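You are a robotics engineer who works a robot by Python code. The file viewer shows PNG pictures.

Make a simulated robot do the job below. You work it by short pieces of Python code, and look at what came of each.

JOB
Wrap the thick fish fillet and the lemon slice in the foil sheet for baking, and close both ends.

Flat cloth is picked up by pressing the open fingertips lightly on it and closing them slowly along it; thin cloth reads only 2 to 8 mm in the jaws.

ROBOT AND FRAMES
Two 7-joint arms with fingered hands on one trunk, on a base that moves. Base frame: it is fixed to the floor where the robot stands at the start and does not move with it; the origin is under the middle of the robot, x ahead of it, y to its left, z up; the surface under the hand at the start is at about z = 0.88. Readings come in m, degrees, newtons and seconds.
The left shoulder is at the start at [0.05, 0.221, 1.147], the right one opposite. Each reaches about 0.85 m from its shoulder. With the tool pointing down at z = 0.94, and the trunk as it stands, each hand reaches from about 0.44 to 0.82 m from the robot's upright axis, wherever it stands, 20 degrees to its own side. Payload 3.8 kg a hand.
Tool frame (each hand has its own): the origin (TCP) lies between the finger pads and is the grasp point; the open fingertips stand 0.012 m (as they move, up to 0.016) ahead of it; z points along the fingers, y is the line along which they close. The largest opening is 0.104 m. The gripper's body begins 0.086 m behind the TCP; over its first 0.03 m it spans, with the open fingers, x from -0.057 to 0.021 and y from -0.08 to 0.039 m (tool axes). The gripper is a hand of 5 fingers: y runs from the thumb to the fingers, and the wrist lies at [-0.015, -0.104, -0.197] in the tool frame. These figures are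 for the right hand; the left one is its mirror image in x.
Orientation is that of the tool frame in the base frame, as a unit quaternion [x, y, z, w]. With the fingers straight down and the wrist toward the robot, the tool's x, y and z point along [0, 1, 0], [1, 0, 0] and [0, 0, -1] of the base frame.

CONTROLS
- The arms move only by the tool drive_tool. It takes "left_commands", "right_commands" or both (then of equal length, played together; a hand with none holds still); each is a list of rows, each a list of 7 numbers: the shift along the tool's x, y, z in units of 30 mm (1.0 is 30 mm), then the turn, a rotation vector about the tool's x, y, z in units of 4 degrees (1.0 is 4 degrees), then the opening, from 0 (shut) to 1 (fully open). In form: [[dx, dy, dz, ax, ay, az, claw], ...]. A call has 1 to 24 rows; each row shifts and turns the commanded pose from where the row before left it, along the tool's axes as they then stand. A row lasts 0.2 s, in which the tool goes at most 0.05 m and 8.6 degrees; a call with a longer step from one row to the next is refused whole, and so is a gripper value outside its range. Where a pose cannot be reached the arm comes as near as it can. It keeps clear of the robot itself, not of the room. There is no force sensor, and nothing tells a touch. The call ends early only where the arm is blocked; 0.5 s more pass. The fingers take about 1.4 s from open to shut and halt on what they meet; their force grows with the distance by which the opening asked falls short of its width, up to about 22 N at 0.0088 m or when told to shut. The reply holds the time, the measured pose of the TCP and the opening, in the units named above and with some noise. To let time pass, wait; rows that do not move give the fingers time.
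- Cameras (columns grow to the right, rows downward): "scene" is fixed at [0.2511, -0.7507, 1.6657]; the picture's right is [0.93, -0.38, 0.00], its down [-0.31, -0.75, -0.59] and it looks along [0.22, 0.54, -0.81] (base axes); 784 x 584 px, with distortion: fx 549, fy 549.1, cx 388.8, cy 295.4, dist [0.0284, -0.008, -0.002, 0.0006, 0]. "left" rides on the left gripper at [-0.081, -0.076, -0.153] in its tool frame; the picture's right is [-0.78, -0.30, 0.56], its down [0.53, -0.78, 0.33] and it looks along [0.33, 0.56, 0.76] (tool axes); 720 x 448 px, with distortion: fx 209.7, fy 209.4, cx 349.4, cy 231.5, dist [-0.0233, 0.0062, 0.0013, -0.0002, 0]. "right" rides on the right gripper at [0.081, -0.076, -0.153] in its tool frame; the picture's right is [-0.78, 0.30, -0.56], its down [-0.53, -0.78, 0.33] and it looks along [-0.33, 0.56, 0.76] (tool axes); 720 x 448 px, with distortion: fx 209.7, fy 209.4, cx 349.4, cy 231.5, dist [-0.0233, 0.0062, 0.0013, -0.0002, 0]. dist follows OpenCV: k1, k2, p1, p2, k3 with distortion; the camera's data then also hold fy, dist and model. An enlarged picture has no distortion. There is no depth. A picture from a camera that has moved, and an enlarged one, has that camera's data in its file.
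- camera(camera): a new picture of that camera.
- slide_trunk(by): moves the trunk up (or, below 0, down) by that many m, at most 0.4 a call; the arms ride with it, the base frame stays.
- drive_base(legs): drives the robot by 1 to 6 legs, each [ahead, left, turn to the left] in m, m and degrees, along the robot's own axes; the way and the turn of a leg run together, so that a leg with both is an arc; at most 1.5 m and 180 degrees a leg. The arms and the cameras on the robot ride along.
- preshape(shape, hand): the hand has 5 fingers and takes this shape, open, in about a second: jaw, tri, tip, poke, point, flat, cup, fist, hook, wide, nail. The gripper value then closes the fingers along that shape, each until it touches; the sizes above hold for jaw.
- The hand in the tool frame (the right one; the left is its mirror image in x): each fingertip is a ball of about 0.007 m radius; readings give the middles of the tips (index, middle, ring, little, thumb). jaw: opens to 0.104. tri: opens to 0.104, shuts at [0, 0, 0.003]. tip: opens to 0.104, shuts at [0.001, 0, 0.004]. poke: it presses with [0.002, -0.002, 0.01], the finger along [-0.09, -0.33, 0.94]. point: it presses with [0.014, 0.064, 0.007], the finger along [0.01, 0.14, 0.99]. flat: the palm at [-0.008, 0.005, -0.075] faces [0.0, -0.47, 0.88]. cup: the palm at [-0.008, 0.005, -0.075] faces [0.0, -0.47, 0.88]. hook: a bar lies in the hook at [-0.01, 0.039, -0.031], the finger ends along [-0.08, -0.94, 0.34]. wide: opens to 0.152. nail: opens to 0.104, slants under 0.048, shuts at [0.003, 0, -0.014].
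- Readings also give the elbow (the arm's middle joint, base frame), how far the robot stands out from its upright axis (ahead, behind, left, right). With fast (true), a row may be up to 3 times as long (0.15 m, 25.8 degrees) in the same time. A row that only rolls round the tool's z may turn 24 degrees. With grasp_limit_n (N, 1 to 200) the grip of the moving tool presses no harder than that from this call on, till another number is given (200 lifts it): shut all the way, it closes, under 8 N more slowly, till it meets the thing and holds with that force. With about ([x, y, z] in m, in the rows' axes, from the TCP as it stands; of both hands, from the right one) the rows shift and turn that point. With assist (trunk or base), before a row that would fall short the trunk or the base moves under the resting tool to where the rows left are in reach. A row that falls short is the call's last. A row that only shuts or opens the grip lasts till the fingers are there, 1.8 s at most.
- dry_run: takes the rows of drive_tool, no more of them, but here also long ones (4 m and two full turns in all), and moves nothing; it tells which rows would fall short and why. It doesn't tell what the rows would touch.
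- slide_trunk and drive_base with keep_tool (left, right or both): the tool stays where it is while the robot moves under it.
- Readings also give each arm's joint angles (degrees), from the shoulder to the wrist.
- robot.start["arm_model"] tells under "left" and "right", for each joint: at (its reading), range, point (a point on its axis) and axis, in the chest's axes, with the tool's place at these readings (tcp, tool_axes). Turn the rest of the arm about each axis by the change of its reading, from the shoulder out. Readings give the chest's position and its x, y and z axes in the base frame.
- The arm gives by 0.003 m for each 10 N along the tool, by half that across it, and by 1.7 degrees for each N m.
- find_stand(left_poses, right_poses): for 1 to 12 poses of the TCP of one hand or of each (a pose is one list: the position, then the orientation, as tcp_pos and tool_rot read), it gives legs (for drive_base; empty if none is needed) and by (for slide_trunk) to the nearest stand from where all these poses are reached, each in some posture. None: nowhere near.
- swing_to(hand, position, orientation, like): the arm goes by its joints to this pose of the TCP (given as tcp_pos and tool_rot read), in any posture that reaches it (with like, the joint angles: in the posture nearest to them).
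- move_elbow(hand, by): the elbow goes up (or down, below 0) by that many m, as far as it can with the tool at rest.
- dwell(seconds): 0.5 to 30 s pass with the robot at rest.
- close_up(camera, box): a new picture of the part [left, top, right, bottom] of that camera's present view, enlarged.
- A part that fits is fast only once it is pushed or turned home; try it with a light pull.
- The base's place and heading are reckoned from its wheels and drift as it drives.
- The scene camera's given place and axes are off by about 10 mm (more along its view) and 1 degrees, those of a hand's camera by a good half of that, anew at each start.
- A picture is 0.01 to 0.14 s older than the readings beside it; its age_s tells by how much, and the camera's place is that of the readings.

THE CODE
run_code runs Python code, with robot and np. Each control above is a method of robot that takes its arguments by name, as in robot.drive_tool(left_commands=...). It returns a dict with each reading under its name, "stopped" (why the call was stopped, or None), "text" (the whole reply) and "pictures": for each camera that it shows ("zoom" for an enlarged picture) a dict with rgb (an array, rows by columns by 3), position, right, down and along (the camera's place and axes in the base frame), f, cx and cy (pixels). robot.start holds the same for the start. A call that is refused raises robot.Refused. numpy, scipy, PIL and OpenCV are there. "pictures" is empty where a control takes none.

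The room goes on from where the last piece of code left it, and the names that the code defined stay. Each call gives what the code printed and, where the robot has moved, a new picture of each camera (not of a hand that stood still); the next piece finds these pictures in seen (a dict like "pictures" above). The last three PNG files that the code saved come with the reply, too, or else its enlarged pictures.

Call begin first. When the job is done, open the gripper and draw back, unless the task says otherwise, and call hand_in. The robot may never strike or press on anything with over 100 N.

Request:
begin()

```text
The code runs in /workdir/runs/start0.
time: 0.0
left_tcp_pos: [0.5041, -0.0222, 1.1773]
left_tool_rot: [0.706, 0.708, 0.0, 0.0]
left_opening: 0.1038
left_shape: jaw
left_fingertips: [[-0.0064, 0.0581, 0.0034], [0.0109, 0.059, 0.0041], [0.0278, 0.0602, 0.0003], [0.0434, 0.0571, -0.0191], [0.0007, -0.0579, 0.0024]]
left_joint angles: [100.3, 10.3, -53.3, 91.7, 52.7, -115.2, 61.4]
left_elbow: [0.3421, 0.249, 1.1772]
right_tcp_pos: [0.3387, -0.4474, 1.0966]
right_tool_rot: [0.707, 0.707, 0.0, 0.001]
right_opening: 0.1036
right_shape: jaw
right_fingertips: [[0.0053, 0.0579, 0.0033], [-0.0111, 0.059, 0.0046], [-0.0274, 0.0591, 0.0006], [-0.0434, 0.0573, -0.0188], [0.0002, -0.0591, 0.0027]]
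right_joint angles: [64.1, 134.4, -44.3, 126.0, 119.1, -54.4, 1.7]
right_elbow: [-0.0979, -0.4457, 1.2689]
trunk travel left (down, up): [-0.225, 0.231]
robot x, y, heading: [0.0003, -0.0027, 0.0]
stands out: [0.581, 0.316, 0.321, 0.509]
chest position: [0.0116, -0.0002, 1.1526]
chest axes: [[0.99, 0.0, -0.141], [0.0, 1.0, 0.0001], [0.141, -0.0001, 0.99]]
at 0 s; pictures: scene, right, left
```

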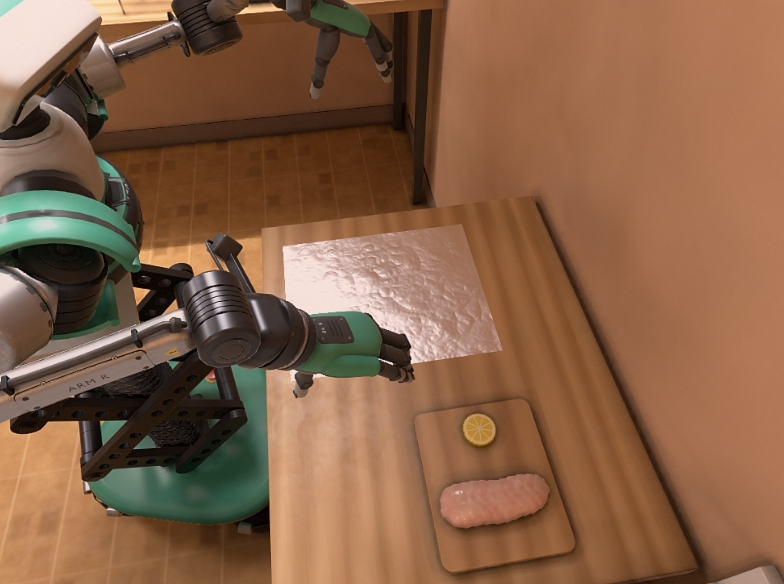

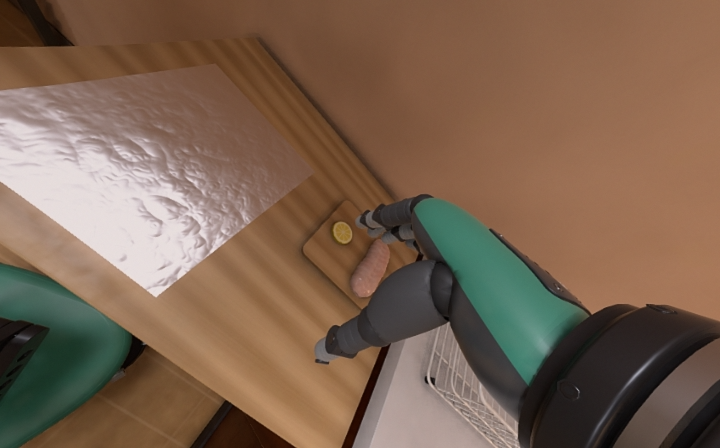

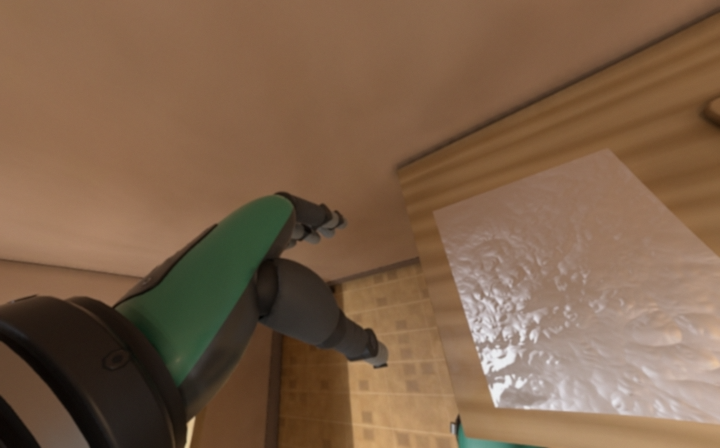

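```python
import json
s=robot.start
for k,v in s.items():
    if k not in('pictures','text'): print(k,v)
for k,p in s['pictures'].items():
    print(k,{a:(b if a!='rgb' else b.shape) for a,b in p.items()})
r=robot.close_up(camera='scene',box=[380,370,620,584])
r2=robot.close_up(camera='scene',box=[250,180,550,420])
import time
```

```text
stopped None
time 0.0
left_tcp_pos [0.5041, -0.0222, 1.1773]
left_tool_rot [0.706, 0.708, 0.0, 0.0]
left_opening 0.1038
left_shape jaw
left_fingertips [[-0.0064, 0.0581, 0.0034], [0.0109, 0.059, 0.0041], [0.0278, 0.0602, 0.0003], [0.0434, 0.0571, -0.0191], [0.0007, -0.0579, 0.0024]]
left_joint angles [100.3, 10.3, -53.3, 91.7, 52.7, -115.2, 61.4]
left_elbow [0.3421, 0.249, 1.1772]
right_tcp_pos [0.3387, -0.4474, 1.0966]
right_tool_rot [0.707, 0.707, 0.0, 0.001]
right_opening 0.1036
right_shape jaw
right_fingertips [[0.0053, 0.0579, 0.0033], [-0.0111, 0.059, 0.0046], [-0.0274, 0.0591, 0.0006], [-0.0434, 0.0573, -0.0188], [0.0002, -0.0591, 0.0027]]
right_joint angles [64.1, 134.4, -44.3, 126.0, 119.1, -54.4, 1.7]
right_elbow [-0.0979, -0.4457, 1.2689]
trunk travel left (down, up) [-0.225, 0.231]
robot x, y, heading [0.0003, -0.0027, 0.0]
stands out [0.581, 0.316, 0.321, 0.509]
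chest position [0.0116, -0.0002, 1.1526]
chest axes [[0.99, 0.0, -0.141], [0.0, 1.0, 0.0001], [0.141, -0.0001, 0.99]]
arm_model {'left': {'at': [100.31, 10.27, -53.34, 91.67, 52.66, -115.17, 61.35], 'range': [[-66.0, 170.0], [-23.0, 147.0], [-147.0, 147.0], [2.0, 144.0], [-164.0, 164.0], [-115.0, 115.0], [-172.0, 172.0]], 'point': [[0.0398, 0.1522, 0.0002], [0.0398, 0.2212, 0.0002], [0.1246, 0.2368, 0.0157], [0.3234, 0.2499, 0.0698], [0.3527, 0.1712, 0.1393], [0.3539, -0.006, 0.2749], [0.3928, -0.006, 0.236]], 'axis': [[0.0, -1.0, 0.0001], [-0.1792, 0.0001, 0.9838], [-0.9681, -0.1782, -0.1763], [0.2484, -0.5875, -0.7701], [-0.0054, 0.7942, -0.6076], [-0.6195, -0.4797, -0.6214], [-0.7082, -0.0001, 0.706]], 'slides': [False, False, False, False, False, False, False], 'tcp': [0.485, -0.021, 0.0943], 'tool_axes': [[-0.0003, 1.0, -0.0001], [0.9901, 0.0003, 0.1407], [0.1407, -0.0001, -0.9901]]}, 'right': {'at': [64.12, 134.41, -44.3, 125.99, 119.08, -54.44, 1.7], 'range': [[-66.0, 170.0], [-23.0, 147.0], [-147.0, 147.0], [2.0, 144.0], [-164.0, 164.0], [-115.0, 115.0], [-172.0, 172.0]], 'point': [[0.0397, -0.152, 0.0002], [0.0397, -0.221, 0.0003], [-0.0154, -0.2836, 0.027], [-0.1216, -0.444, 0.102], [-0.02, -0.4671, 0.1341], [0.1999, -0.4616, 0.1711], [0.2389, -0.4616, 0.1322]], 'axis': [[0.0, -1.0, 0.0001], [-0.4363, -0.0001, -0.8998], [-0.6296, -0.7144, 0.3054], [-0.1554, 0.5009, 0.8514], [0.9859, 0.0244, 0.1656], [0.0212, -0.9996, 0.021], [0.7084, 0.0002, -0.7058]], 'slides': [False, False, False, False, False, False, False], 'tcp': [0.3311, -0.4466, -0.0095], 'tool_axes': [[-0.0002, 1.0, 0.0001], [0.99, 0.0002, 0.1409], [0.1409, 0.0001, -0.99]]}}
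scene {'position': array([ 0.2511, -0.7507,  1.6657]), 'right': array([ 0.9261, -0.3773,  0.    ]), 'down': array([-0.3053, -0.7494, -0.5875]), 'along': array([ 0.2216,  0.5441, -0.8092]), 'f': 549.0, 'cx': 388.8, 'cy': 295.4, 'fy': 549.1, 'dist': array([ 0.0284, -0.008 , -0.002 ,  0.0006,  0.    ]), 'model': 'radial', 'age_s': 0.095, 'rgb': (584, 784, 3)}
right {'position': array([ 0.2604, -0.3657,  1.2486]), 'right': array([ 0.2961, -0.7769,  0.5556]), 'down': array([-0.7772, -0.5341, -0.3327]), 'along': array([ 0.5552, -0.3333, -0.762 ]), 'f': 209.7, 'cx': 349.4, 'cy': 231.5, 'fy': 209.4, 'dist': array([-0.0233,  0.0062,  0.0013, -0.0002,  0.    ]), 'model': 'radial', 'age_s': 0.039, 'rgb': (448, 720, 3)}
left {'position': array([ 0.4278, -0.1034,  1.3289]), 'right': array([-0.2961, -0.7764, -0.5563]), 'down': array([-0.7771,  0.5345, -0.3324]), 'along': array([ 0.5555,  0.3339, -0.7616]), 'f': 209.7, 'cx': 349.4, 'cy': 231.5, 'fy': 209.4, 'dist': array([-0.0233,  0.0062,  0.0013, -0.0002,  0.    ]), 'model': 'radial', 'age_s': 0.022, 'rgb': (448, 720, 3)}
at 0 s; pictures: 002_zoom.png, 003_zoom.png
```

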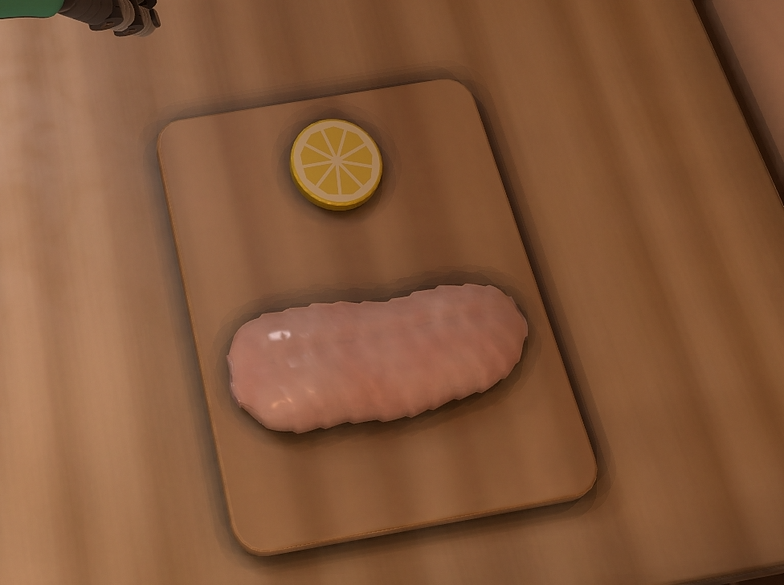

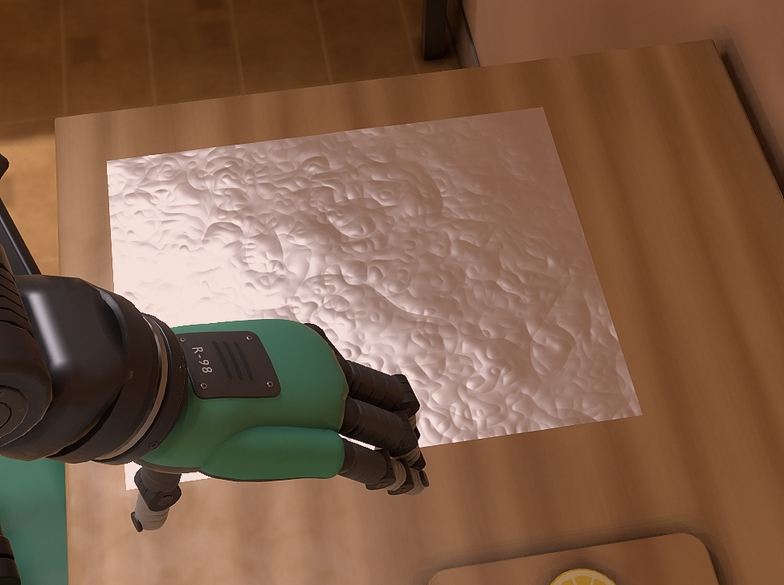

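```python
import cv2
from scipy.spatial.transform import Rotation as Rot, Slerp
from PIL import Image, ImageDraw
np.set_printoptions(precision=4,suppress=True,linewidth=160)
def Kof(p):
    return np.array([[p['f'],0,p['cx']],[0,p.get('fy',p['f']),p['cy']],[0,0,1.]]), np.array(p.get('dist',np.zeros(5)) if p.get('dist') is not None else np.zeros(5),float)
def ray(p,uv):
    K,d=Kof(p)
    n=cv2.undistortPoints(np.array(uv,float).reshape(-1,1,2),K,d).reshape(-1,2)
    v=n[:,:1]*p['right']+n[:,1:]*p['down']+p['along']
    return v/np.linalg.norm(v,axis=1,keepdims=True)
def bp(p,uv,z):
    v=ray(p,uv); o=np.array(p['position'])
    t=(z-o[2])/v[:,2]
    return o+v*t[:,None]
def proj(p,X):
    K,d=Kof(p)
    X=np.array(X,float).reshape(-1,3)-p['position']
    c=np.stack([X@p['right'],X@p['down'],X@p['along']],1)
    return cv2.projectPoints(c,np.zeros(3),np.zeros(3),K,d)[0].reshape(-1,2)
def tri(obs):
    A=np.zeros((3,3));b=np.zeros(3)
    for p,uv in obs:
        v=ray(p,[uv])[0];M=np.eye(3)-np.outer(v,v);A+=M;b+=M@p['position']
    X=np.linalg.solve(A,b)
    return X,[float(np.linalg.norm(np.cross(X-p['position'],ray(p,[uv])[0]))) for p,uv in obs]
P0=robot.start['pictures']
Z1=r['pictures']['zoom'];Z2=r2['pictures']['zoom']
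print({a:b for a,b in Z1.items() if a!='rgb'})
print('foil scene',bp(Z2,[[107,161],[542,107],[642,414],[126,489]],0.88))
print('foil right',bp(P0['right'],[[216,64],[313,174],[156,297]],0.88))
print('foil left',bp(P0['left'],[[494,406],[433,212],[608,149]],0.88))
print('table scene',bp(P0['scene'],[[262,229],[533,196],[697,570],[272,583]],0.88))
print('table left',bp(P0['left'],[[397,168]],0.88), bp(P0['right'],[[258,37]],0.88))
print(tri([(Z2,[542,107]),(P0['right'],[216,64]),(P0['left'],[433,212])]))
print(tri([(Z2,[642,414]),(P0['right'],[313,174]),(P0['left'],[608,149])]))
print(tri([(Z2,[126,489]),(P0['right'],[156,297])]))
print(tri([(Z2,[107,161]),(P0['left'],[494,406])]))
print('lemon',tri([(Z1,[336,162]),(P0['right'],[342,232])]))
print('lemon',bp(Z1,[[336,162],[291,162],[382,162]],0.90))
print('fish',bp(Z1,[[229,375],[528,325],[375,302],[385,420]],0.905))
print('board',bp(Z1,[[155,125],[465,76],[602,495],[238,560]],0.892))
```

```text
{'position': array([ 0.2511, -0.7507,  1.6657]), 'right': array([ 0.9261, -0.3773,  0.    ]), 'down': array([-0.3053, -0.7494, -0.5875]), 'along': array([ 0.2216,  0.5441, -0.8092]), 'f': 1507.5, 'cx': 88.3, 'cy': -204.5, 'age_s': 0.095}
foil scene [[ 0.3244 -0.0407  0.88  ]
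 [ 0.6624 -0.1167  0.88  ]
 [ 0.5978 -0.3961  0.88  ]
 [ 0.2589 -0.3189  0.88  ]]
foil right [[ 0.6932 -0.1024  0.88  ]
 [ 0.6053 -0.3901  0.88  ]
 [ 0.2689 -0.3058  0.88  ]]
foil left [[ 0.3307 -0.0278  0.88  ]
 [ 0.6679 -0.1161  0.88  ]
 [ 0.5956 -0.395   0.88  ]]
table scene [[ 0.2989  0.0169  0.88  ]
 [ 0.8307 -0.1024  0.88  ]
 [ 0.6681 -0.7766  0.88  ]
 [ 0.157  -0.5864  0.88  ]]
table left [[ 0.8411 -0.1068  0.88  ]] [[ 0.8781 -0.0895  0.88  ]]
(array([ 0.6611, -0.1197,  0.8959]), [0.008765624247742508, 0.008719179954675818, 0.004266161777123188])
(array([ 0.5974, -0.3934,  0.883 ]), [0.003738250341651961, 0.005218300456114397, 0.002779762803548846])
(array([ 0.2644, -0.3007,  0.8474]), [0.005179387401413673, 0.005179387401413686])
(array([ 0.3264, -0.0246,  0.8619]), [0.00039789383911652867, 0.0003978938391165477])
lemon (array([ 0.4983, -0.5054,  0.8969]), [0.005669837350009055, 0.005669837350008962])
lemon [[ 0.492  -0.5095  0.9   ]
 [ 0.4698 -0.5004  0.9   ]
 [ 0.5147 -0.5187  0.9   ]]
fish [[ 0.3912 -0.5884  0.905 ]
 [ 0.5391 -0.6227  0.905 ]
 [ 0.4742 -0.584   0.905 ]
 [ 0.4516 -0.6355  0.905 ]]
board [[ 0.4127 -0.4507  0.892 ]
 [ 0.5848 -0.4893  0.892 ]
 [ 0.534  -0.7022  0.892 ]
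 [ 0.362  -0.6622  0.892 ]]
at 0 s; pictures: none, as the robot has not moved
```

```python
from scipy.optimize import least_squares
AM=robot.start['arm_model']
def fk_chest(h,q):
    m=AM[h]; R=np.eye(3); t=np.zeros(3); pts=[]
    for i in range(7):
        a=np.array(m['axis'][i]);a/=np.linalg.norm(a);p=np.array(m['point'][i])
        pts.append(R@p+t)
        Ri=Rot.from_rotvec(a*np.radians(q[i]-m['at'][i])).as_matrix()
        t=R@(p-Ri@p)+t; R=R@Ri
    return R@np.array(m['tcp'])+t, R@np.array(m['tool_axes']).T, pts
def fk(h,q,cp,ca):
    p,R,pts=fk_chest(h,q); C=np.array(ca).T
    return C@p+cp, C@R, [C@x+cp for x in pts]
s=robot.start
for h in('left','right'):
    p,R,pts=fk(h,s[h+'_joint angles'],np.array(s['chest position']),s['chest axes']);print(p,R,np.array(pts))
def ik(h,p,R,cp,ca,n=12,q0=None,seed=0):
    rg=np.array(AM[h]['range']);rs=np.random.RandomState(seed);out=[]
    mid=rg.mean(1);half=(rg[:,1]-rg[:,0])/2
    def res(q):
        pp,RR,_=fk(h,q,cp,ca)
        return np.r_[(pp-p)*100,Rot.from_matrix(R.T@RR).as_rotvec()*20,0.05*((q-mid)/half)**3]
    for i in range(n):
        qq=np.clip(q0,rg[:,0]+.1,rg[:,1]-.1) if(q0 is not None and i==0) else mid+half*rs.uniform(-.8,.8,7)
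        o=least_squares(res,qq,bounds=(rg[:,0],rg[:,1]),max_nfev=60)
        e=np.linalg.norm(res(o.x)[:6])
        if e<0.1: out.append((np.min(np.minimum(o.x-rg[:,0],rg[:,1]-o.x)),o.x))
    out.sort(key=lambda a:-a[0]);return out
def Rdown(yaw):  # tool y points at azimuth yaw (deg), z down
    a=np.radians(yaw);y=np.array([np.cos(a),np.sin(a),0]);z=np.array([0,0,-1.]);return np.stack([np.cross(y,z),y,z],1)
cp=np.array(s['chest position']);ca=s['chest axes']
t0=time.time()
for yaw in (0,45,90):
  for d in (0.4,0.5,0.6,0.7,0.78):
    o=ik('right',np.array([d,0,0.885]),Rdown(yaw),cp,ca,n=5)
    print(yaw,d,[(round(m),np.round(q).astype(int).tolist()) for m,q in o[:2]])
print(time.time()-t0)
```

```text
[ 0.5049 -0.021   1.1777] [[-0.0009  1.     -0.0009]
 [ 1.      0.0009 -0.0009]
 [-0.0008 -0.0009 -1.    ]] [[ 0.051   0.152   1.1472]
 [ 0.051   0.221   1.1472]
 [ 0.1372  0.2366  1.1506]
 [ 0.3416  0.2499  1.1761]
 [ 0.3804  0.1712  1.2408]
 [ 0.4007 -0.0059  1.375 ]
 [ 0.4337 -0.0059  1.331 ]]
[ 0.3382 -0.4466  1.0964] [[-0.0005  1.      0.0002]
 [ 1.      0.0005  0.0007]
 [ 0.0007  0.0002 -1.    ]] [[ 0.0509 -0.1522  1.1472]
 [ 0.0509 -0.2212  1.1473]
 [ 0.0002 -0.2838  1.1815]
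 [-0.0943 -0.4442  1.2707]
 [ 0.0108 -0.4673  1.2881]
 [ 0.2337 -0.4618  1.2936]
 [ 0.2669 -0.4617  1.2496]]
0 0.4 [(16, [105, 27, -108, 128, -131, 83, -73]), (6, [50, 23, -63, 128, 15, -109, 69])]
0 0.5 [(34, [104, 26, -107, 110, -128, 74, -87]), (19, [125, 16, -128, 110, 63, -57, 105])]
0 0.6 [(34, [93, 21, -95, 86, -130, 70, -106]), (31, [67, 16, -61, 86, 27, -84, 56])]
0 0.7 [(29, [97, 6, -101, 51, -115, 56, -124]), (26, [79, 3, -64, 51, 34, -68, 45])]
0 0.78 []
45 0.4 [(15, [81, 45, -86, 129, -129, 63, -136]), (0, [18, 2, -27, 129, -164, 100, 172])]
45 0.5 [(24, [92, 39, -94, 108, -116, 52, -148]), (0, [35, 5, -26, 108, -154, 92, 172])]
45 0.6 [(5, [96, 27, -98, 82, -98, 45, -167]), (0, [55, 10, -35, 82, -140, 78, 172])]
45 0.7 [(10, [87, 7, -75, 38, -97, 54, 162]), (10, [89, 7, -82, 38, -90, 51, 162])]
45 0.78 []
90 0.4 [(17, [67, 41, -67, 114, -96, 67, 155]), (17, [84, 44, -86, 114, -87, 54, 155])]
90 0.5 [(39, [103, 32, -106, 89, -59, 47, 133]), (32, [76, 32, -71, 89, -86, 67, 140])]
90 0.6 [(39, [86, 16, -78, 54, -73, 69, 120]), (38, [82, 15, -70, 54, -80, 72, 121])]
90 0.7 []
90 0.78 []
11.25747036933899
at 0 s; pictures: none, as the robot has not moved
```

```python
ST=dict(robot.start); LOG=[]
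CMD={}
def upd(r):
    for k,v in r.items():
        if k not in('pictures','text'): ST[k]=v
    if r.get('stopped'): print('STOPPED:',r['stopped'])
    return r
def pose(h): return np.array(ST[h+'_tcp_pos'],float),Rot.from_quat(ST[h+'_tool_rot']).as_matrix()
GRIP={'left':1.0,'right':1.0}
def mkrows(p0,R0,g0,wps,step=0.03,ang=6.0):
    # wps: list of (p,R,g[,n])
    rows=[];p,R,g=p0.copy(),R0.copy(),g0
    for w in wps:
        p1=p if w[0] is None else np.array(w[0],float);R1=R if w[1] is None else w[1];g1=g if w[2] is None else w[2]
        rv=Rot.from_matrix(R.T@R1).as_rotvec()
        n=max(1,int(np.ceil(np.linalg.norm(p1-p)/step-1e-6)),int(np.ceil(np.degrees(np.linalg.norm(rv))/ang-1e-6)))
        if len(w)>3: n=max(n,w[3])
        Rc=R.copy()
        for i in range(n):
            d=Rc.T@((p1-p)/n)
            rows.append([*(d/0.03),*(np.degrees(rv/n)/4),float(np.clip(g+(g1-g)*(i+1)/n,0,1))])
            Rc=Rc@Rot.from_rotvec(rv/n).as_matrix()
        p,R,g=p1,R1,g1
    return [[float(x) for x in r] for r in rows],(p,R,g)
def show(h):
    p,R=pose(h);print(h,'tcp',p,'y',R[:,1],'z',R[:,2],'open',ST[h+'_opening'],'q',ST[h+'_joint angles'])
def go(h,wps,step=0.03,ang=6.0,from_cmd=False,quiet=False,**kw):
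    p0,R0=CMD[h] if from_cmd else pose(h)
    rows,(p,R,g)=mkrows(p0,R0,GRIP[h],wps,step,ang)
    for i in range(0,len(rows),24):
        r=upd(robot.drive_tool(**{h+'_commands':rows[i:i+24]},**kw))
        GRIP[h]=rows[i:i+24][-1][6]
        if r.get('stopped'): print(r['text'][:600]);break
    CMD[h]=(p,R)
    if not quiet:
        pm,Rm=pose(h);print('err mm',np.round((pm-p)*1000,1),'deg',round(np.degrees(Rot.from_matrix(R.T@Rm).magnitude()),2));show(h)
    return r
def dry(h,wps):
    p0,R0=pose(h);rows,_=mkrows(p0,R0,GRIP[h],wps,step=0.15,ang=25)
    r=robot.dry_run(**{h+'_commands':rows[:24]});print(r['text'][:900]);return r
dry('right',[([0.42,-0.30,1.12],Rdown(30),None)])
r=go('right',[([0.42,-0.30,1.12],Rdown(30),None)])
print(r['text'])
```

```text
every row is in reach
right fingertips at the last pose, as now bent (base frame): [[0.466, -0.265, 1.117], [0.475, -0.279, 1.116], [0.484, -0.294, 1.12], [0.49, -0.308, 1.138], [0.368, -0.329, 1.118]]
err mm [-1.   1.  -2.2] deg 0.44
right tcp [ 0.419  -0.299   1.1178] y [ 0.8646  0.5023 -0.0065] z [-0.0072 -0.0005 -1.    ] open 0.1039 q [28.8, 106.6, 2.5, 120.0, 116.1, -65.1, 0.0]
time: 1.7
left_tcp_pos: [0.5061, -0.0205, 1.1758]
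left_tool_rot: [0.706, 0.708, 0.0, 0.0]
left_opening: 0.1038
left_shape: jaw
left_fingertips: [[-0.0064, 0.0581, 0.0034], [0.0109, 0.059, 0.0041], [0.0278, 0.0602, 0.0003], [0.0434, 0.0571, -0.0191], [0.0007, -0.0579, 0.0024]]
left_joint angles: [100.3, 10.3, -53.4, 91.7, 52.6, -115.1, 61.3]
left_elbow: [0.3421, 0.249, 1.1772]
right_tcp_pos: [0.419, -0.299, 1.1178]
right_tool_rot: [0.499, 0.867, -0.002, -0.003]
right_opening: 0.1039
right_shape: jaw
right_fingertips: [[0.0053, 0.0579, 0.0033], [-0.0111, 0.059, 0.0046], [-0.0274, 0.0591, 0.0006], [-0.0434, 0.0573, -0.0188], [0.0002, -0.0591, 0.0027]]
right_joint angles: [28.8, 106.6, 2.5, 120.0, 116.1, -65.1, 0.0]
right_elbow: [0.0499, -0.5007, 1.236]
right joints allow a turn about the tool's z of: [160.0, -140.0]
trunk travel left (down, up): [-0.225, 0.231]
robot x, y, heading: [0.0003, -0.0027, 0.0]
stands out: [0.581, 0.316, 0.321, 0.575]
chest position: [0.0119, 0.0001, 1.1527]
chest axes: [[0.99, -0.0002, -0.1412], [0.0002, 1.0, -0.0002], [0.1412, 0.0002, 0.99]]
at 2 s; pictures: scene, right
```

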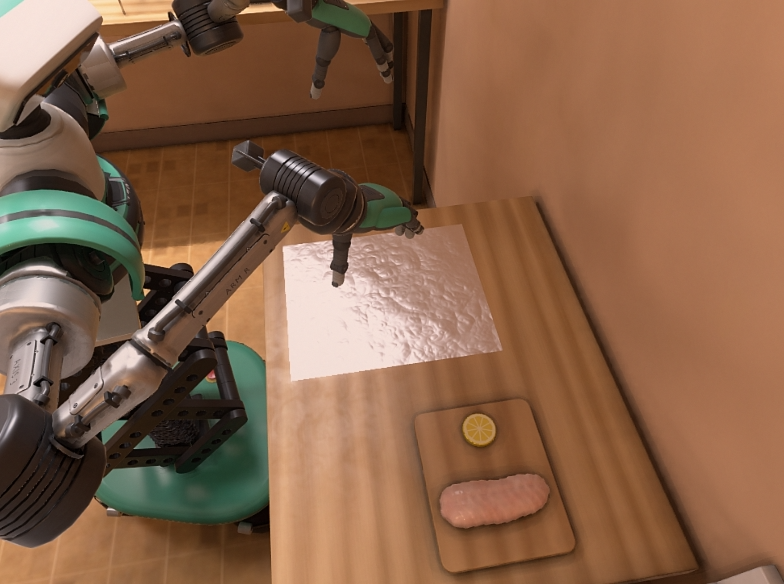

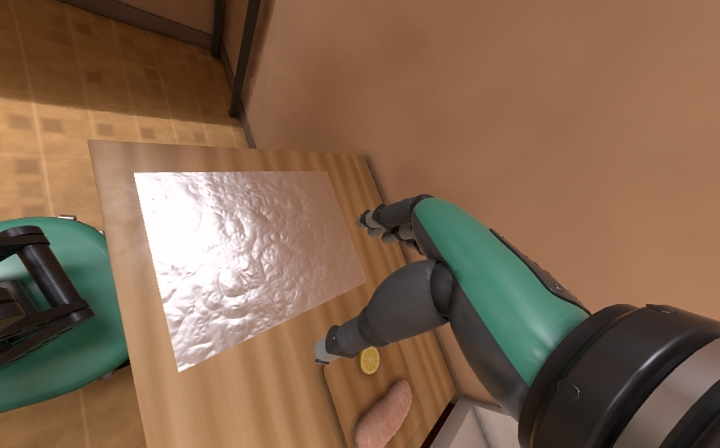

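```python
VIEWS=[]  # calibration views
def keep(tag,pics):
    for k,p in pics.items():
        VIEWS.append(dict(tag=tag,cam=k,p=p,st={a:ST[a] for a in ST if a!='arm_model'}))
keep('a',seen)
d=dry('left',[([0.42,0.08,1.17],Rdown(-100),None)])
if 'every row is in reach' in d['text']:
    r=go('left',[([0.42,0.08,1.17],Rdown(-100),None)])
```

```text
every row is in reach
left fingertips at the last pose, as now bent (base frame): [[0.403, 0.024, 1.168], [0.419, 0.02, 1.167], [0.436, 0.016, 1.171], [0.451, 0.016, 1.19], [0.429, 0.138, 1.169]]
err mm [-1.   1.6  2.9] deg 0.36
left tcp [0.419  0.0816 1.1729] y [-0.1793 -0.9838  0.0022] z [-0.0022 -0.0018 -1.    ] open 0.1038 q [92.3, 33.7, -42.6, 95.2, 112.7, -103.6, -29.2]
at 6 s; pictures: scene, left
```

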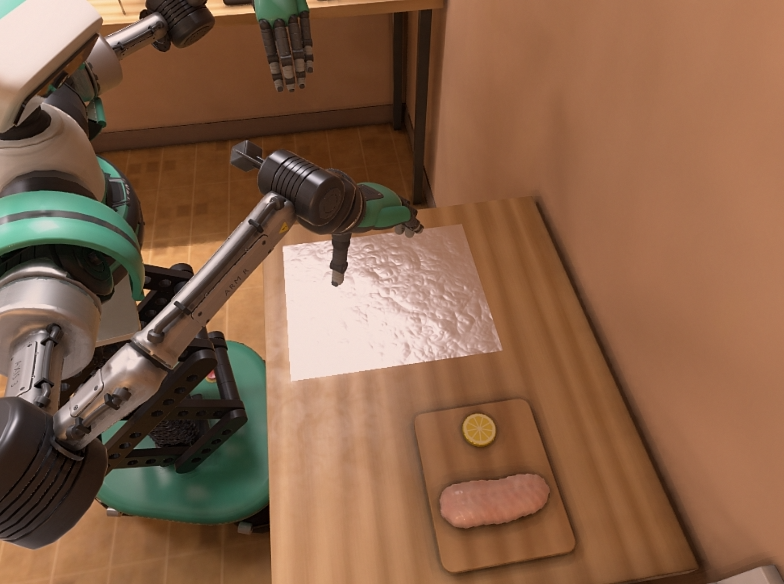

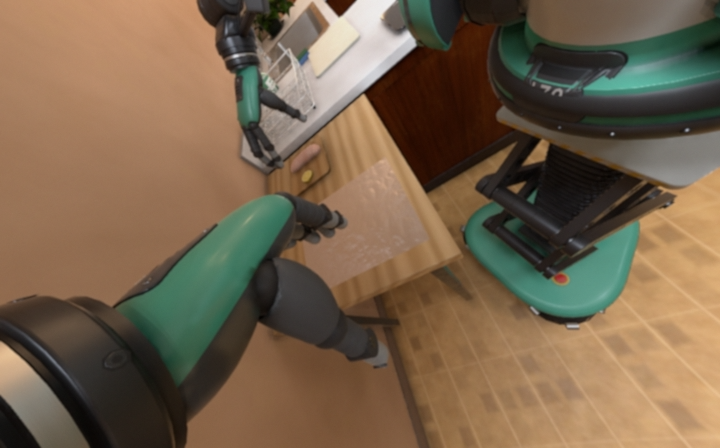

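```python
keep('b',seen)
L=seen['left']
print(bp(L,[[428,192],[515,140]],0.0))
print(bp(L,[[412,48],[355,98],[290,155]],0.9))
print(bp(L,[[365,95],[461,255],[268,175]],0.88))
print(bp(L,[[469,298]],0.0))
print(bp(L,[[392,15]],0.95))
z=robot.close_up(camera='left',box=[200,0,560,224])
```

```text
[[ 0.1091 -0.6659  0.    ]
 [-0.4491 -0.53    0.    ]]
[[-0.0396 -0.5529  0.9   ]
 [ 0.1861 -0.6083  0.9   ]
 [ 0.5177 -0.6939  0.9   ]]
[[ 0.151  -0.6061  0.88  ]
 [ 0.322   0.0476  0.88  ]
 [ 0.6717 -0.7689  0.88  ]]
[[0.3875 0.0065 0.    ]]
[[-0.0949 -0.7092  0.95  ]]
at 6 s; pictures: 010_zoom.png
```

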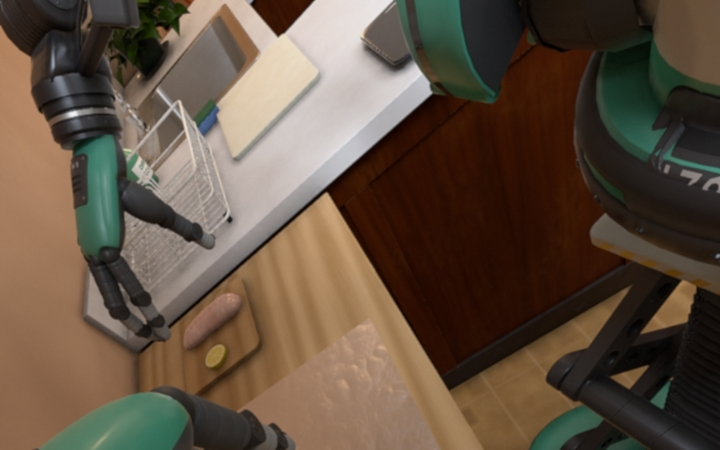

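```python
r=upd(robot.drive_base(legs=[[-0.02,0,0],[0,0,-14],[0.005,-0.16,0]]))
print(r['text'])
```

```text
time: 9.0
left_tcp_pos: [0.3754, -0.172, 1.1735]
left_tool_rot: [0.979, -0.206, -0.003, 0.001]
left_opening: 0.1038
left_shape: jaw
left_fingertips: [[-0.0064, 0.0581, 0.0034], [0.0109, 0.059, 0.0041], [0.0278, 0.0602, 0.0003], [0.0434, 0.0571, -0.0191], [0.0007, -0.0579, 0.0024]]
left_joint angles: [92.3, 33.7, -42.6, 95.2, 112.6, -103.6, -29.0]
left_elbow: [0.3314, 0.1326, 1.1413]
right_tcp_pos: [0.2852, -0.5403, 1.1193]
right_tool_rot: [0.599, 0.801, 0.0, -0.001]
right_opening: 0.1039
right_shape: jaw
right_fingertips: [[0.0053, 0.0579, 0.0033], [-0.0111, 0.059, 0.0046], [-0.0274, 0.0591, 0.0006], [-0.0434, 0.0573, -0.0188], [0.0002, -0.0591, 0.0027]]
right_joint angles: [28.9, 106.2, 2.7, 120.1, 115.8, -65.3, 0.3]
right_elbow: [-0.1214, -0.6502, 1.2334]
trunk travel left (down, up): [-0.224, 0.232]
robot x, y, heading: [-0.0546, -0.1481, -13.6]
stands out: [0.504, 0.355, 0.447, 0.575]
chest position: [-0.0414, -0.1539, 1.1513]
chest axes: [[0.9621, -0.2328, -0.1422], [0.2351, 0.972, -0.0007], [0.1384, -0.0327, 0.9898]]
at 9 s; pictures: scene, right, left
```

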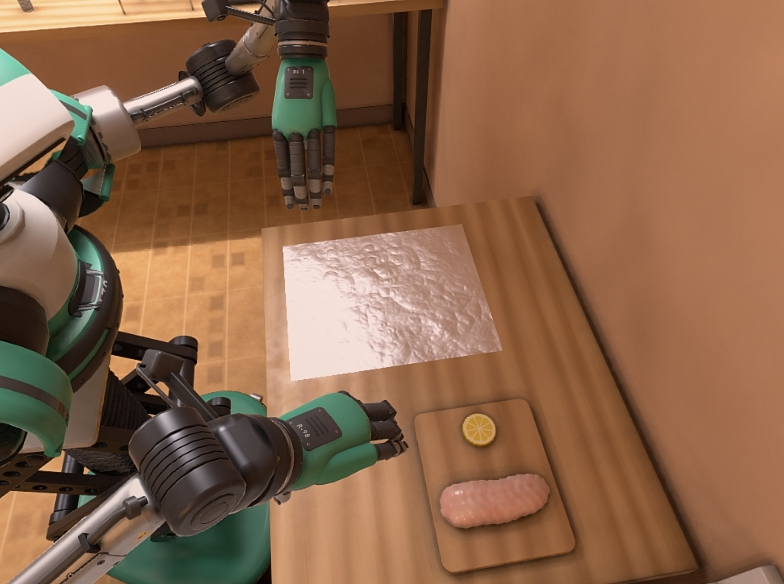

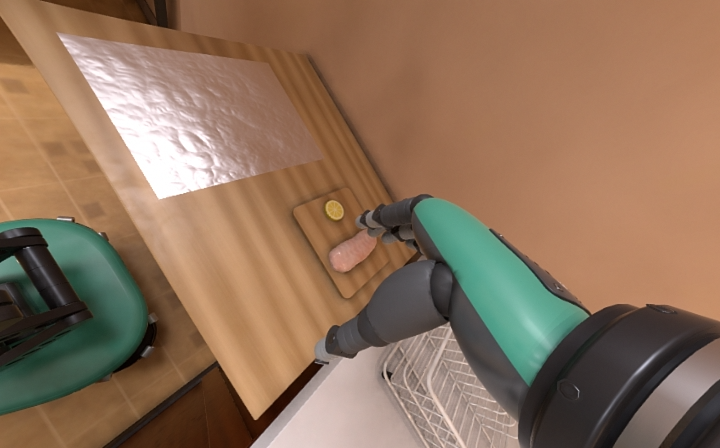

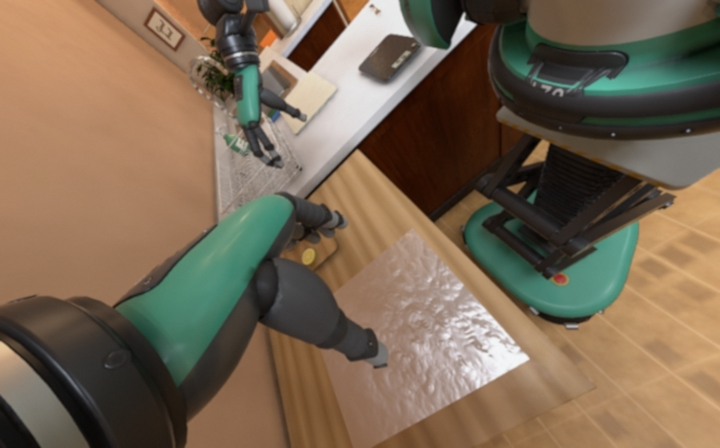

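```python
VIEWS=[]
keep('c0',seen)
TH=-14.0
U=np.array([np.cos(np.radians(TH)),np.sin(np.radians(TH)),0]);V=np.array([-U[1],U[0],0]);Z=np.array([0,0,1.])
O=np.array([0.462,-0.218,0.88])
def T(u,v,w): return O+u*U+v*V+w*Z
def Ti(p):
    d=np.array(p)-O;return np.stack([d@U,d@V,d@Z],-1)
def RT(yaw): return Rdown(yaw+TH)
def cam(c):
    r=upd(robot.camera(camera=c));return r['pictures'][c]
def chk(h,wps):
    p0,R0=pose(h);rows,_=mkrows(p0,R0,GRIP[h],wps,step=0.1,ang=20)
    r=robot.dry_run(**{h+'_commands':rows[:24]})
    ok='every row is in reach' in r['text']
    if not ok: print(r['text'][:700])
    return ok
def sgo(h,wps,**kw):
    if chk(h,wps): return go(h,wps,**kw)
    raise RuntimeError('not reachable')
sgo('left',[(T(-0.02,0.22,0.20),RT(-90),None)]);robot.dwell(seconds=0.5);keep('l1',{'left':cam('left')})
sgo('right',[(T(0.0,-0.30,0.16),RT(60),None)]);robot.dwell(seconds=0.5);keep('r1',{'right':cam('right')})
sgo('right',[(T(0.05,-0.22,0.10),RT(90),None)]);robot.dwell(seconds=0.5);keep('r2',{'right':cam('right')})
```

```text
err mm [-0.9  0.3 -0.3] deg 0.16
left tcp [0.4949 0.0006 1.0797] y [-0.2401 -0.9707 -0.0002] z [ 0.002  -0.0002 -1.    ] open 0.1038 q [78.8, 53.2, -38.0, 82.9, 107.6, -106.4, -55.9]
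err mm [-0.3 -0.5  0.4] deg 0.13
right tcp [ 0.3891 -0.5096  1.0404] y [0.6939 0.72   0.0007] z [ 0.0019 -0.0007 -1.    ] open 0.1039 q [-26.8, 122.1, 34.9, 99.1, 140.0, -52.5, -43.8]
err mm [ 1.6  3.2 -1. ] deg 0.36
right tcp [ 0.4589 -0.4404  0.979 ] y [0.2462 0.9692 0.0037] z [-0.0015  0.0042 -1.    ] open 0.1039 q [-57.2, 141.1, 54.7, 74.1, 150.8, -64.2, -75.2]
at 16 s; pictures: scene, right, left
```

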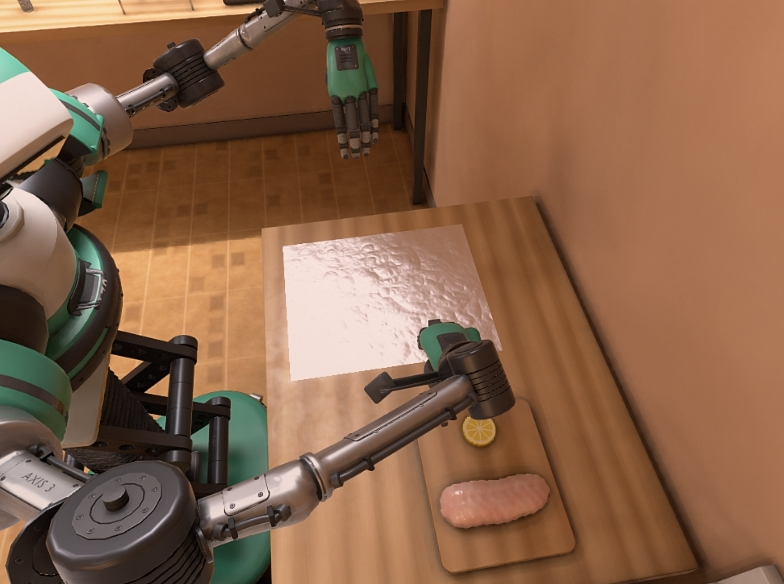

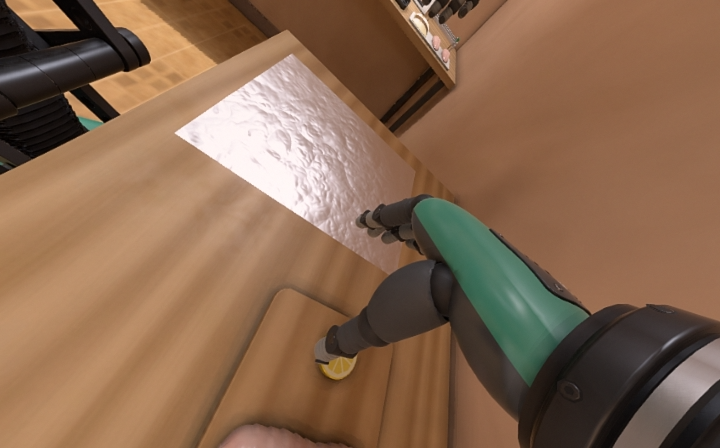

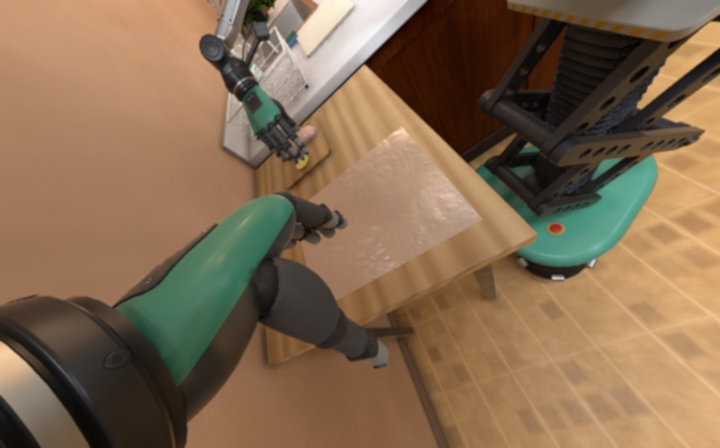

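```python
sgo('right',[(T(0.0,-0.20,0.20),RT(80),None)])
print(ST['right_elbow'])
r=upd(robot.move_elbow(hand='right',by=-0.10));show('right');print(ST['right_elbow'])
```

```text
err mm [-1.9 -0.9  2. ] deg 0.21
right tcp [ 0.4117 -0.413   1.082 ] y [0.4034 0.915  0.    ] z [ 0.  0. -1.] open 0.1039 q [-41.2, 132.8, 56.6, 90.8, 144.6, -63.3, -51.7]
[0.0686, -0.6137, 1.2702]
right tcp [ 0.4117 -0.4133  1.0818] y [ 0.4012  0.916  -0.0015] z [ 0.0015 -0.0024 -1.    ] open 0.1039 q [-64.3, 128.1, 88.1, 90.8, 124.9, -73.2, -41.1]
[0.0828, -0.6307, 1.2047]
at 18 s; pictures: scene, right
```

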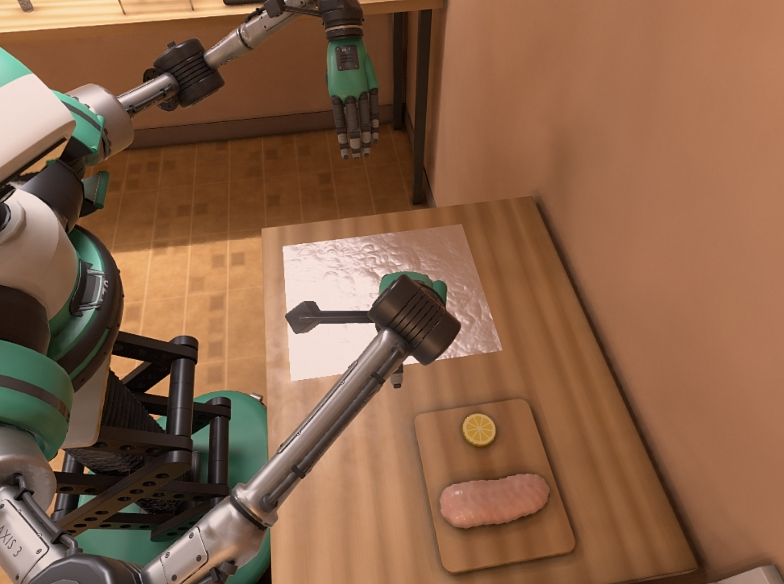

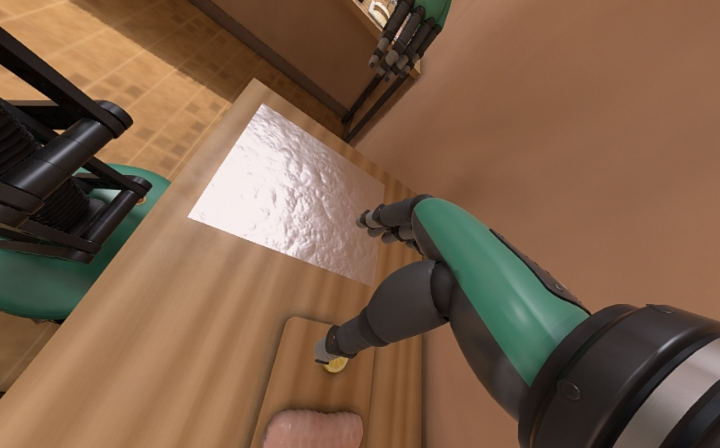

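```python
keep('r3',{'right':seen['right']})
def chest(): return np.array(ST['chest position']),ST['chest axes']
cp,ca=chest()
tgt=T(0.0,-0.20,0.28)
o=ik('right',tgt,RT(70),cp,ca,n=1,q0=np.array([100,45,-70,90,110,-80,-40.]))
print(o)
q1=o[0][1];q0=np.array(ST['right_joint angles'])
for a in np.linspace(0,1,9):
    p,R,pts=fk('right',q0+(q1-q0)*a,cp,ca);print(round(a,2),Ti(p),Ti(pts[3]),Ti(pts[5]))
```

```text
[(np.float64(29.90371959669359), array([108.7687,  47.8056, -69.0959,  87.6074, 112.5391, -85.0963, -23.2921]))]
0.0 [-0.0004 -0.2018  0.2006] [-0.2663 -0.4916  0.3259] [-0.0032 -0.307   0.398 ]
0.12 [ 0.0073 -0.3267  0.238 ] [-0.3281 -0.5252  0.3592] [-0.034  -0.4037  0.444 ]
0.25 [-0.0151 -0.4322  0.2587] [-0.3887 -0.5516  0.3534] [-0.0815 -0.5013  0.4609]
0.38 [-0.0416 -0.4932  0.2481] [-0.4271 -0.5682  0.3166] [-0.1219 -0.5755  0.44  ]
0.5 [-0.0464 -0.4976  0.2206] [-0.4303 -0.573   0.2673] [-0.1295 -0.6071  0.3971]
0.62 [-0.027  -0.449   0.2038] [-0.3977 -0.5653  0.2289] [-0.0986 -0.5868  0.3649]
0.75 [-0.0026 -0.3653  0.2141] [-0.3423 -0.5454  0.2206] [-0.0503 -0.5181  0.3704]
0.88 [ 0.0071 -0.2731  0.245 ] [-0.2855 -0.5153  0.2512] [-0.0178 -0.4161  0.4153]
1.0 [-0.   -0.2   0.28] [-0.2497 -0.4776  0.3159] [-0.0216 -0.3033  0.4773]
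at 18 s; pictures: none, as the robot has not moved
```

```python
r=upd(robot.slide_trunk(by=0.12));show('right');print(ST['chest position'],ST['chest axes'])
sgo('right',[(T(-0.12,-0.30,0.36),RT(65),None)])
cp,ca=chest();p,R=pose('right')
o=ik('right',p,R,cp,ca,n=1,q0=np.array([90,70,-60,110,110,-80,-20.]))
print(o)
q1=o[0][1];q0=np.array(ST['right_joint angles'])
for a in np.linspace(0,1,9):
    pp,RR,pts=fk('right',q0+(q1-q0)*a,cp,ca);print(round(a,2),Ti(pp),Ti(pts[3]),Ti(pts[5]))
```

```text
right tcp [ 0.4131 -0.4147  1.1987] y [ 0.3994  0.9168 -0.002 ] z [-0.0004 -0.002  -1.    ] open 0.1039 q [-57.0, 135.3, 65.5, 82.5, 139.8, -66.8, -52.3]
[-0.0705, -0.1478, 1.2731] [[0.9713, -0.2351, -0.0355], [0.2352, 0.9719, 0.0], [0.0345, -0.0083, 0.9994]]
err mm [-2.5 -2.2  1.7] deg 0.35
right tcp [ 0.2705 -0.4823  1.2417] y [ 0.6329  0.7743 -0.0013] z [-0.0038  0.0013 -1.    ] open 0.1039 q [-34.4, 103.5, 59.8, 111.7, 127.1, -74.0, -29.4]
[(np.float64(31.730656442549034), array([ 92.1387,  76.5183, -61.2147, 111.3211, 117.3819, -83.2693, -23.8077]))]
0.0 [-0.1229 -0.3021  0.3619] [-0.4249 -0.5595  0.4574] [-0.1538 -0.4028  0.5593]
0.12 [-0.1261 -0.3347  0.3646] [-0.447  -0.5654  0.4512] [-0.1668 -0.4325  0.5617]
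0.25 [-0.1302 -0.3574  0.3638] [-0.4622 -0.57    0.4379] [-0.1773 -0.4571  0.5585]
0.38 [-0.1328 -0.3683  0.3605] [-0.4685 -0.5728  0.421 ] [-0.183  -0.4734  0.5515]
0.5 [-0.1329 -0.3674  0.3566] [-0.4653 -0.5737  0.4045] [-0.1825 -0.4791  0.544 ]
0.62 [-0.1306 -0.3567  0.354 ] [-0.4539 -0.5727  0.3922] [-0.1764 -0.4734  0.5393]
0.75 [-0.1272 -0.3394  0.354 ] [-0.4366 -0.5697  0.3873] [-0.1673 -0.4572  0.5399]
0.88 [-0.124  -0.3199  0.3568] [-0.4169 -0.5651  0.3917] [-0.1582 -0.4329  0.5468]
1.0 [-0.1219 -0.3028  0.3617] [-0.3988 -0.5592  0.406 ] [-0.1521 -0.4037  0.5591]
at 22 s; pictures: scene, right, left
```

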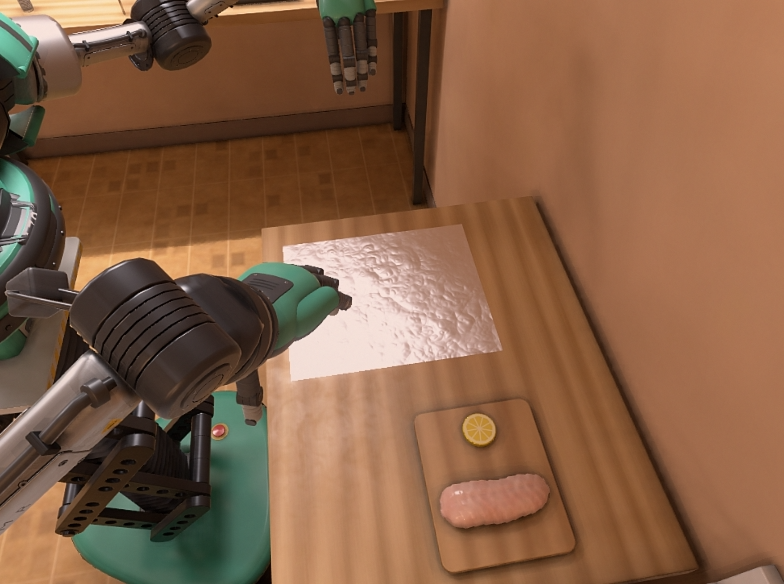

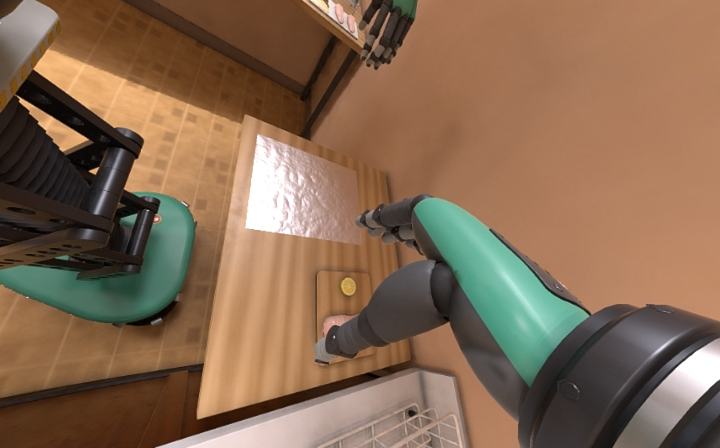

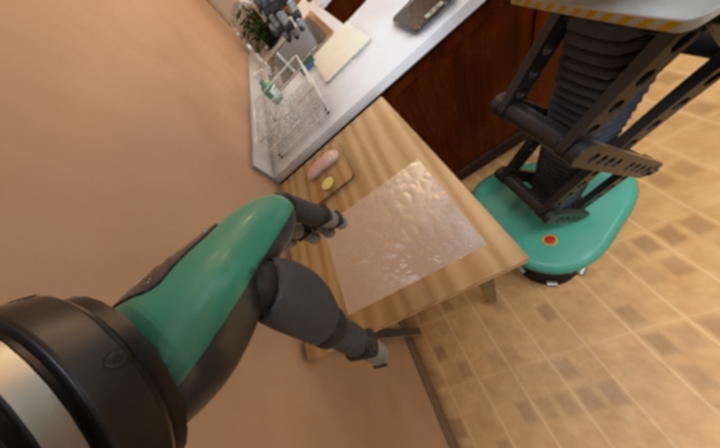

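```python
keep('c1',{'right':seen['right'],'left':seen['left']})
r=upd(robot.swing_to(hand='right',position=[float(x) for x in p],orientation=[float(x) for x in Rot.from_matrix(R).as_quat()],like=[float(x) for x in q1]));show('right')
sgo('right',[(T(-0.02,-0.20,0.30),RT(70),None)])
r=upd(robot.slide_trunk(by=-0.12));show('right');show('left');print(ST['chest position'])
def view(h,p,R,tag):
    sgo(h,[(p,R,None)]);robot.dwell(seconds=0.5);keep(tag,{h:cam(h)})
view('right',T(0.05,-0.28,0.16),RT(20),'r4')
view('right',T(0.10,-0.12,0.14),RT(45),'r5')
view('right',T(0.10,-0.42,0.14),RT(60),'r6')
```

```text
right tcp [ 0.2704 -0.4816  1.2418] y [ 0.6329  0.7743 -0.0026] z [-0.0026 -0.0012 -1.    ] open 0.1039 q [-67.6, 102.5, 98.5, 110.9, 121.3, -81.1, -25.0]
err mm [ 3.2  0.8 -1.9] deg 0.41
right tcp [ 0.3974 -0.4064  1.1781] y [ 0.5587  0.8293 -0.0056] z [-0.0069 -0.0021 -1.    ] open 0.1039 q [-53.8, 130.1, 62.1, 93.9, 133.0, -57.7, -37.8]
right tcp [ 0.3926 -0.4084  1.0619] y [ 0.5603  0.8283 -0.0006] z [-0.0019  0.0006 -1.    ] open 0.1039 q [-40.1, 126.4, 57.0, 102.2, 133.6, -55.9, -35.2]
left tcp [ 0.495  -0.0003  1.0811] y [-0.2401 -0.9707 -0.0022] z [ 0.0022  0.0017 -1.    ] open 0.1038 q [72.0, 44.5, -22.6, 82.7, 97.4, -115.1, -53.5]
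[-0.0408, -0.1537, 1.1502]
err mm [ 3.3  0.8 -3. ] deg 0.37
right tcp [ 0.4461 -0.501   1.037 ] y [ 0.9947  0.1031 -0.0055] z [-0.0058  0.0025 -1.    ] open 0.1039 q [-27.3, 131.3, 35.5, 102.8, 108.0, -41.1, 21.2]
err mm [-3.9  0.4  0.8] deg 0.36
right tcp [ 0.5261 -0.3582  1.0208] y [0.857  0.5154 0.0047] z [ 0.0062 -0.0012 -1.    ] open 0.1039 q [-56.2, 146.8, 67.2, 83.0, 111.6, -47.5, 0.0]
err mm [ 3.3  2.7 -0.9] deg 0.31
right tcp [ 0.4607 -0.647   1.0191] y [0.6921 0.7218 0.0037] z [ 0.0015  0.0037 -1.    ] open 0.1039 q [-59.8, 128.1, 65.8, 55.0, 137.4, -73.5, -63.6]
at 39 s; pictures: scene, right, left
```

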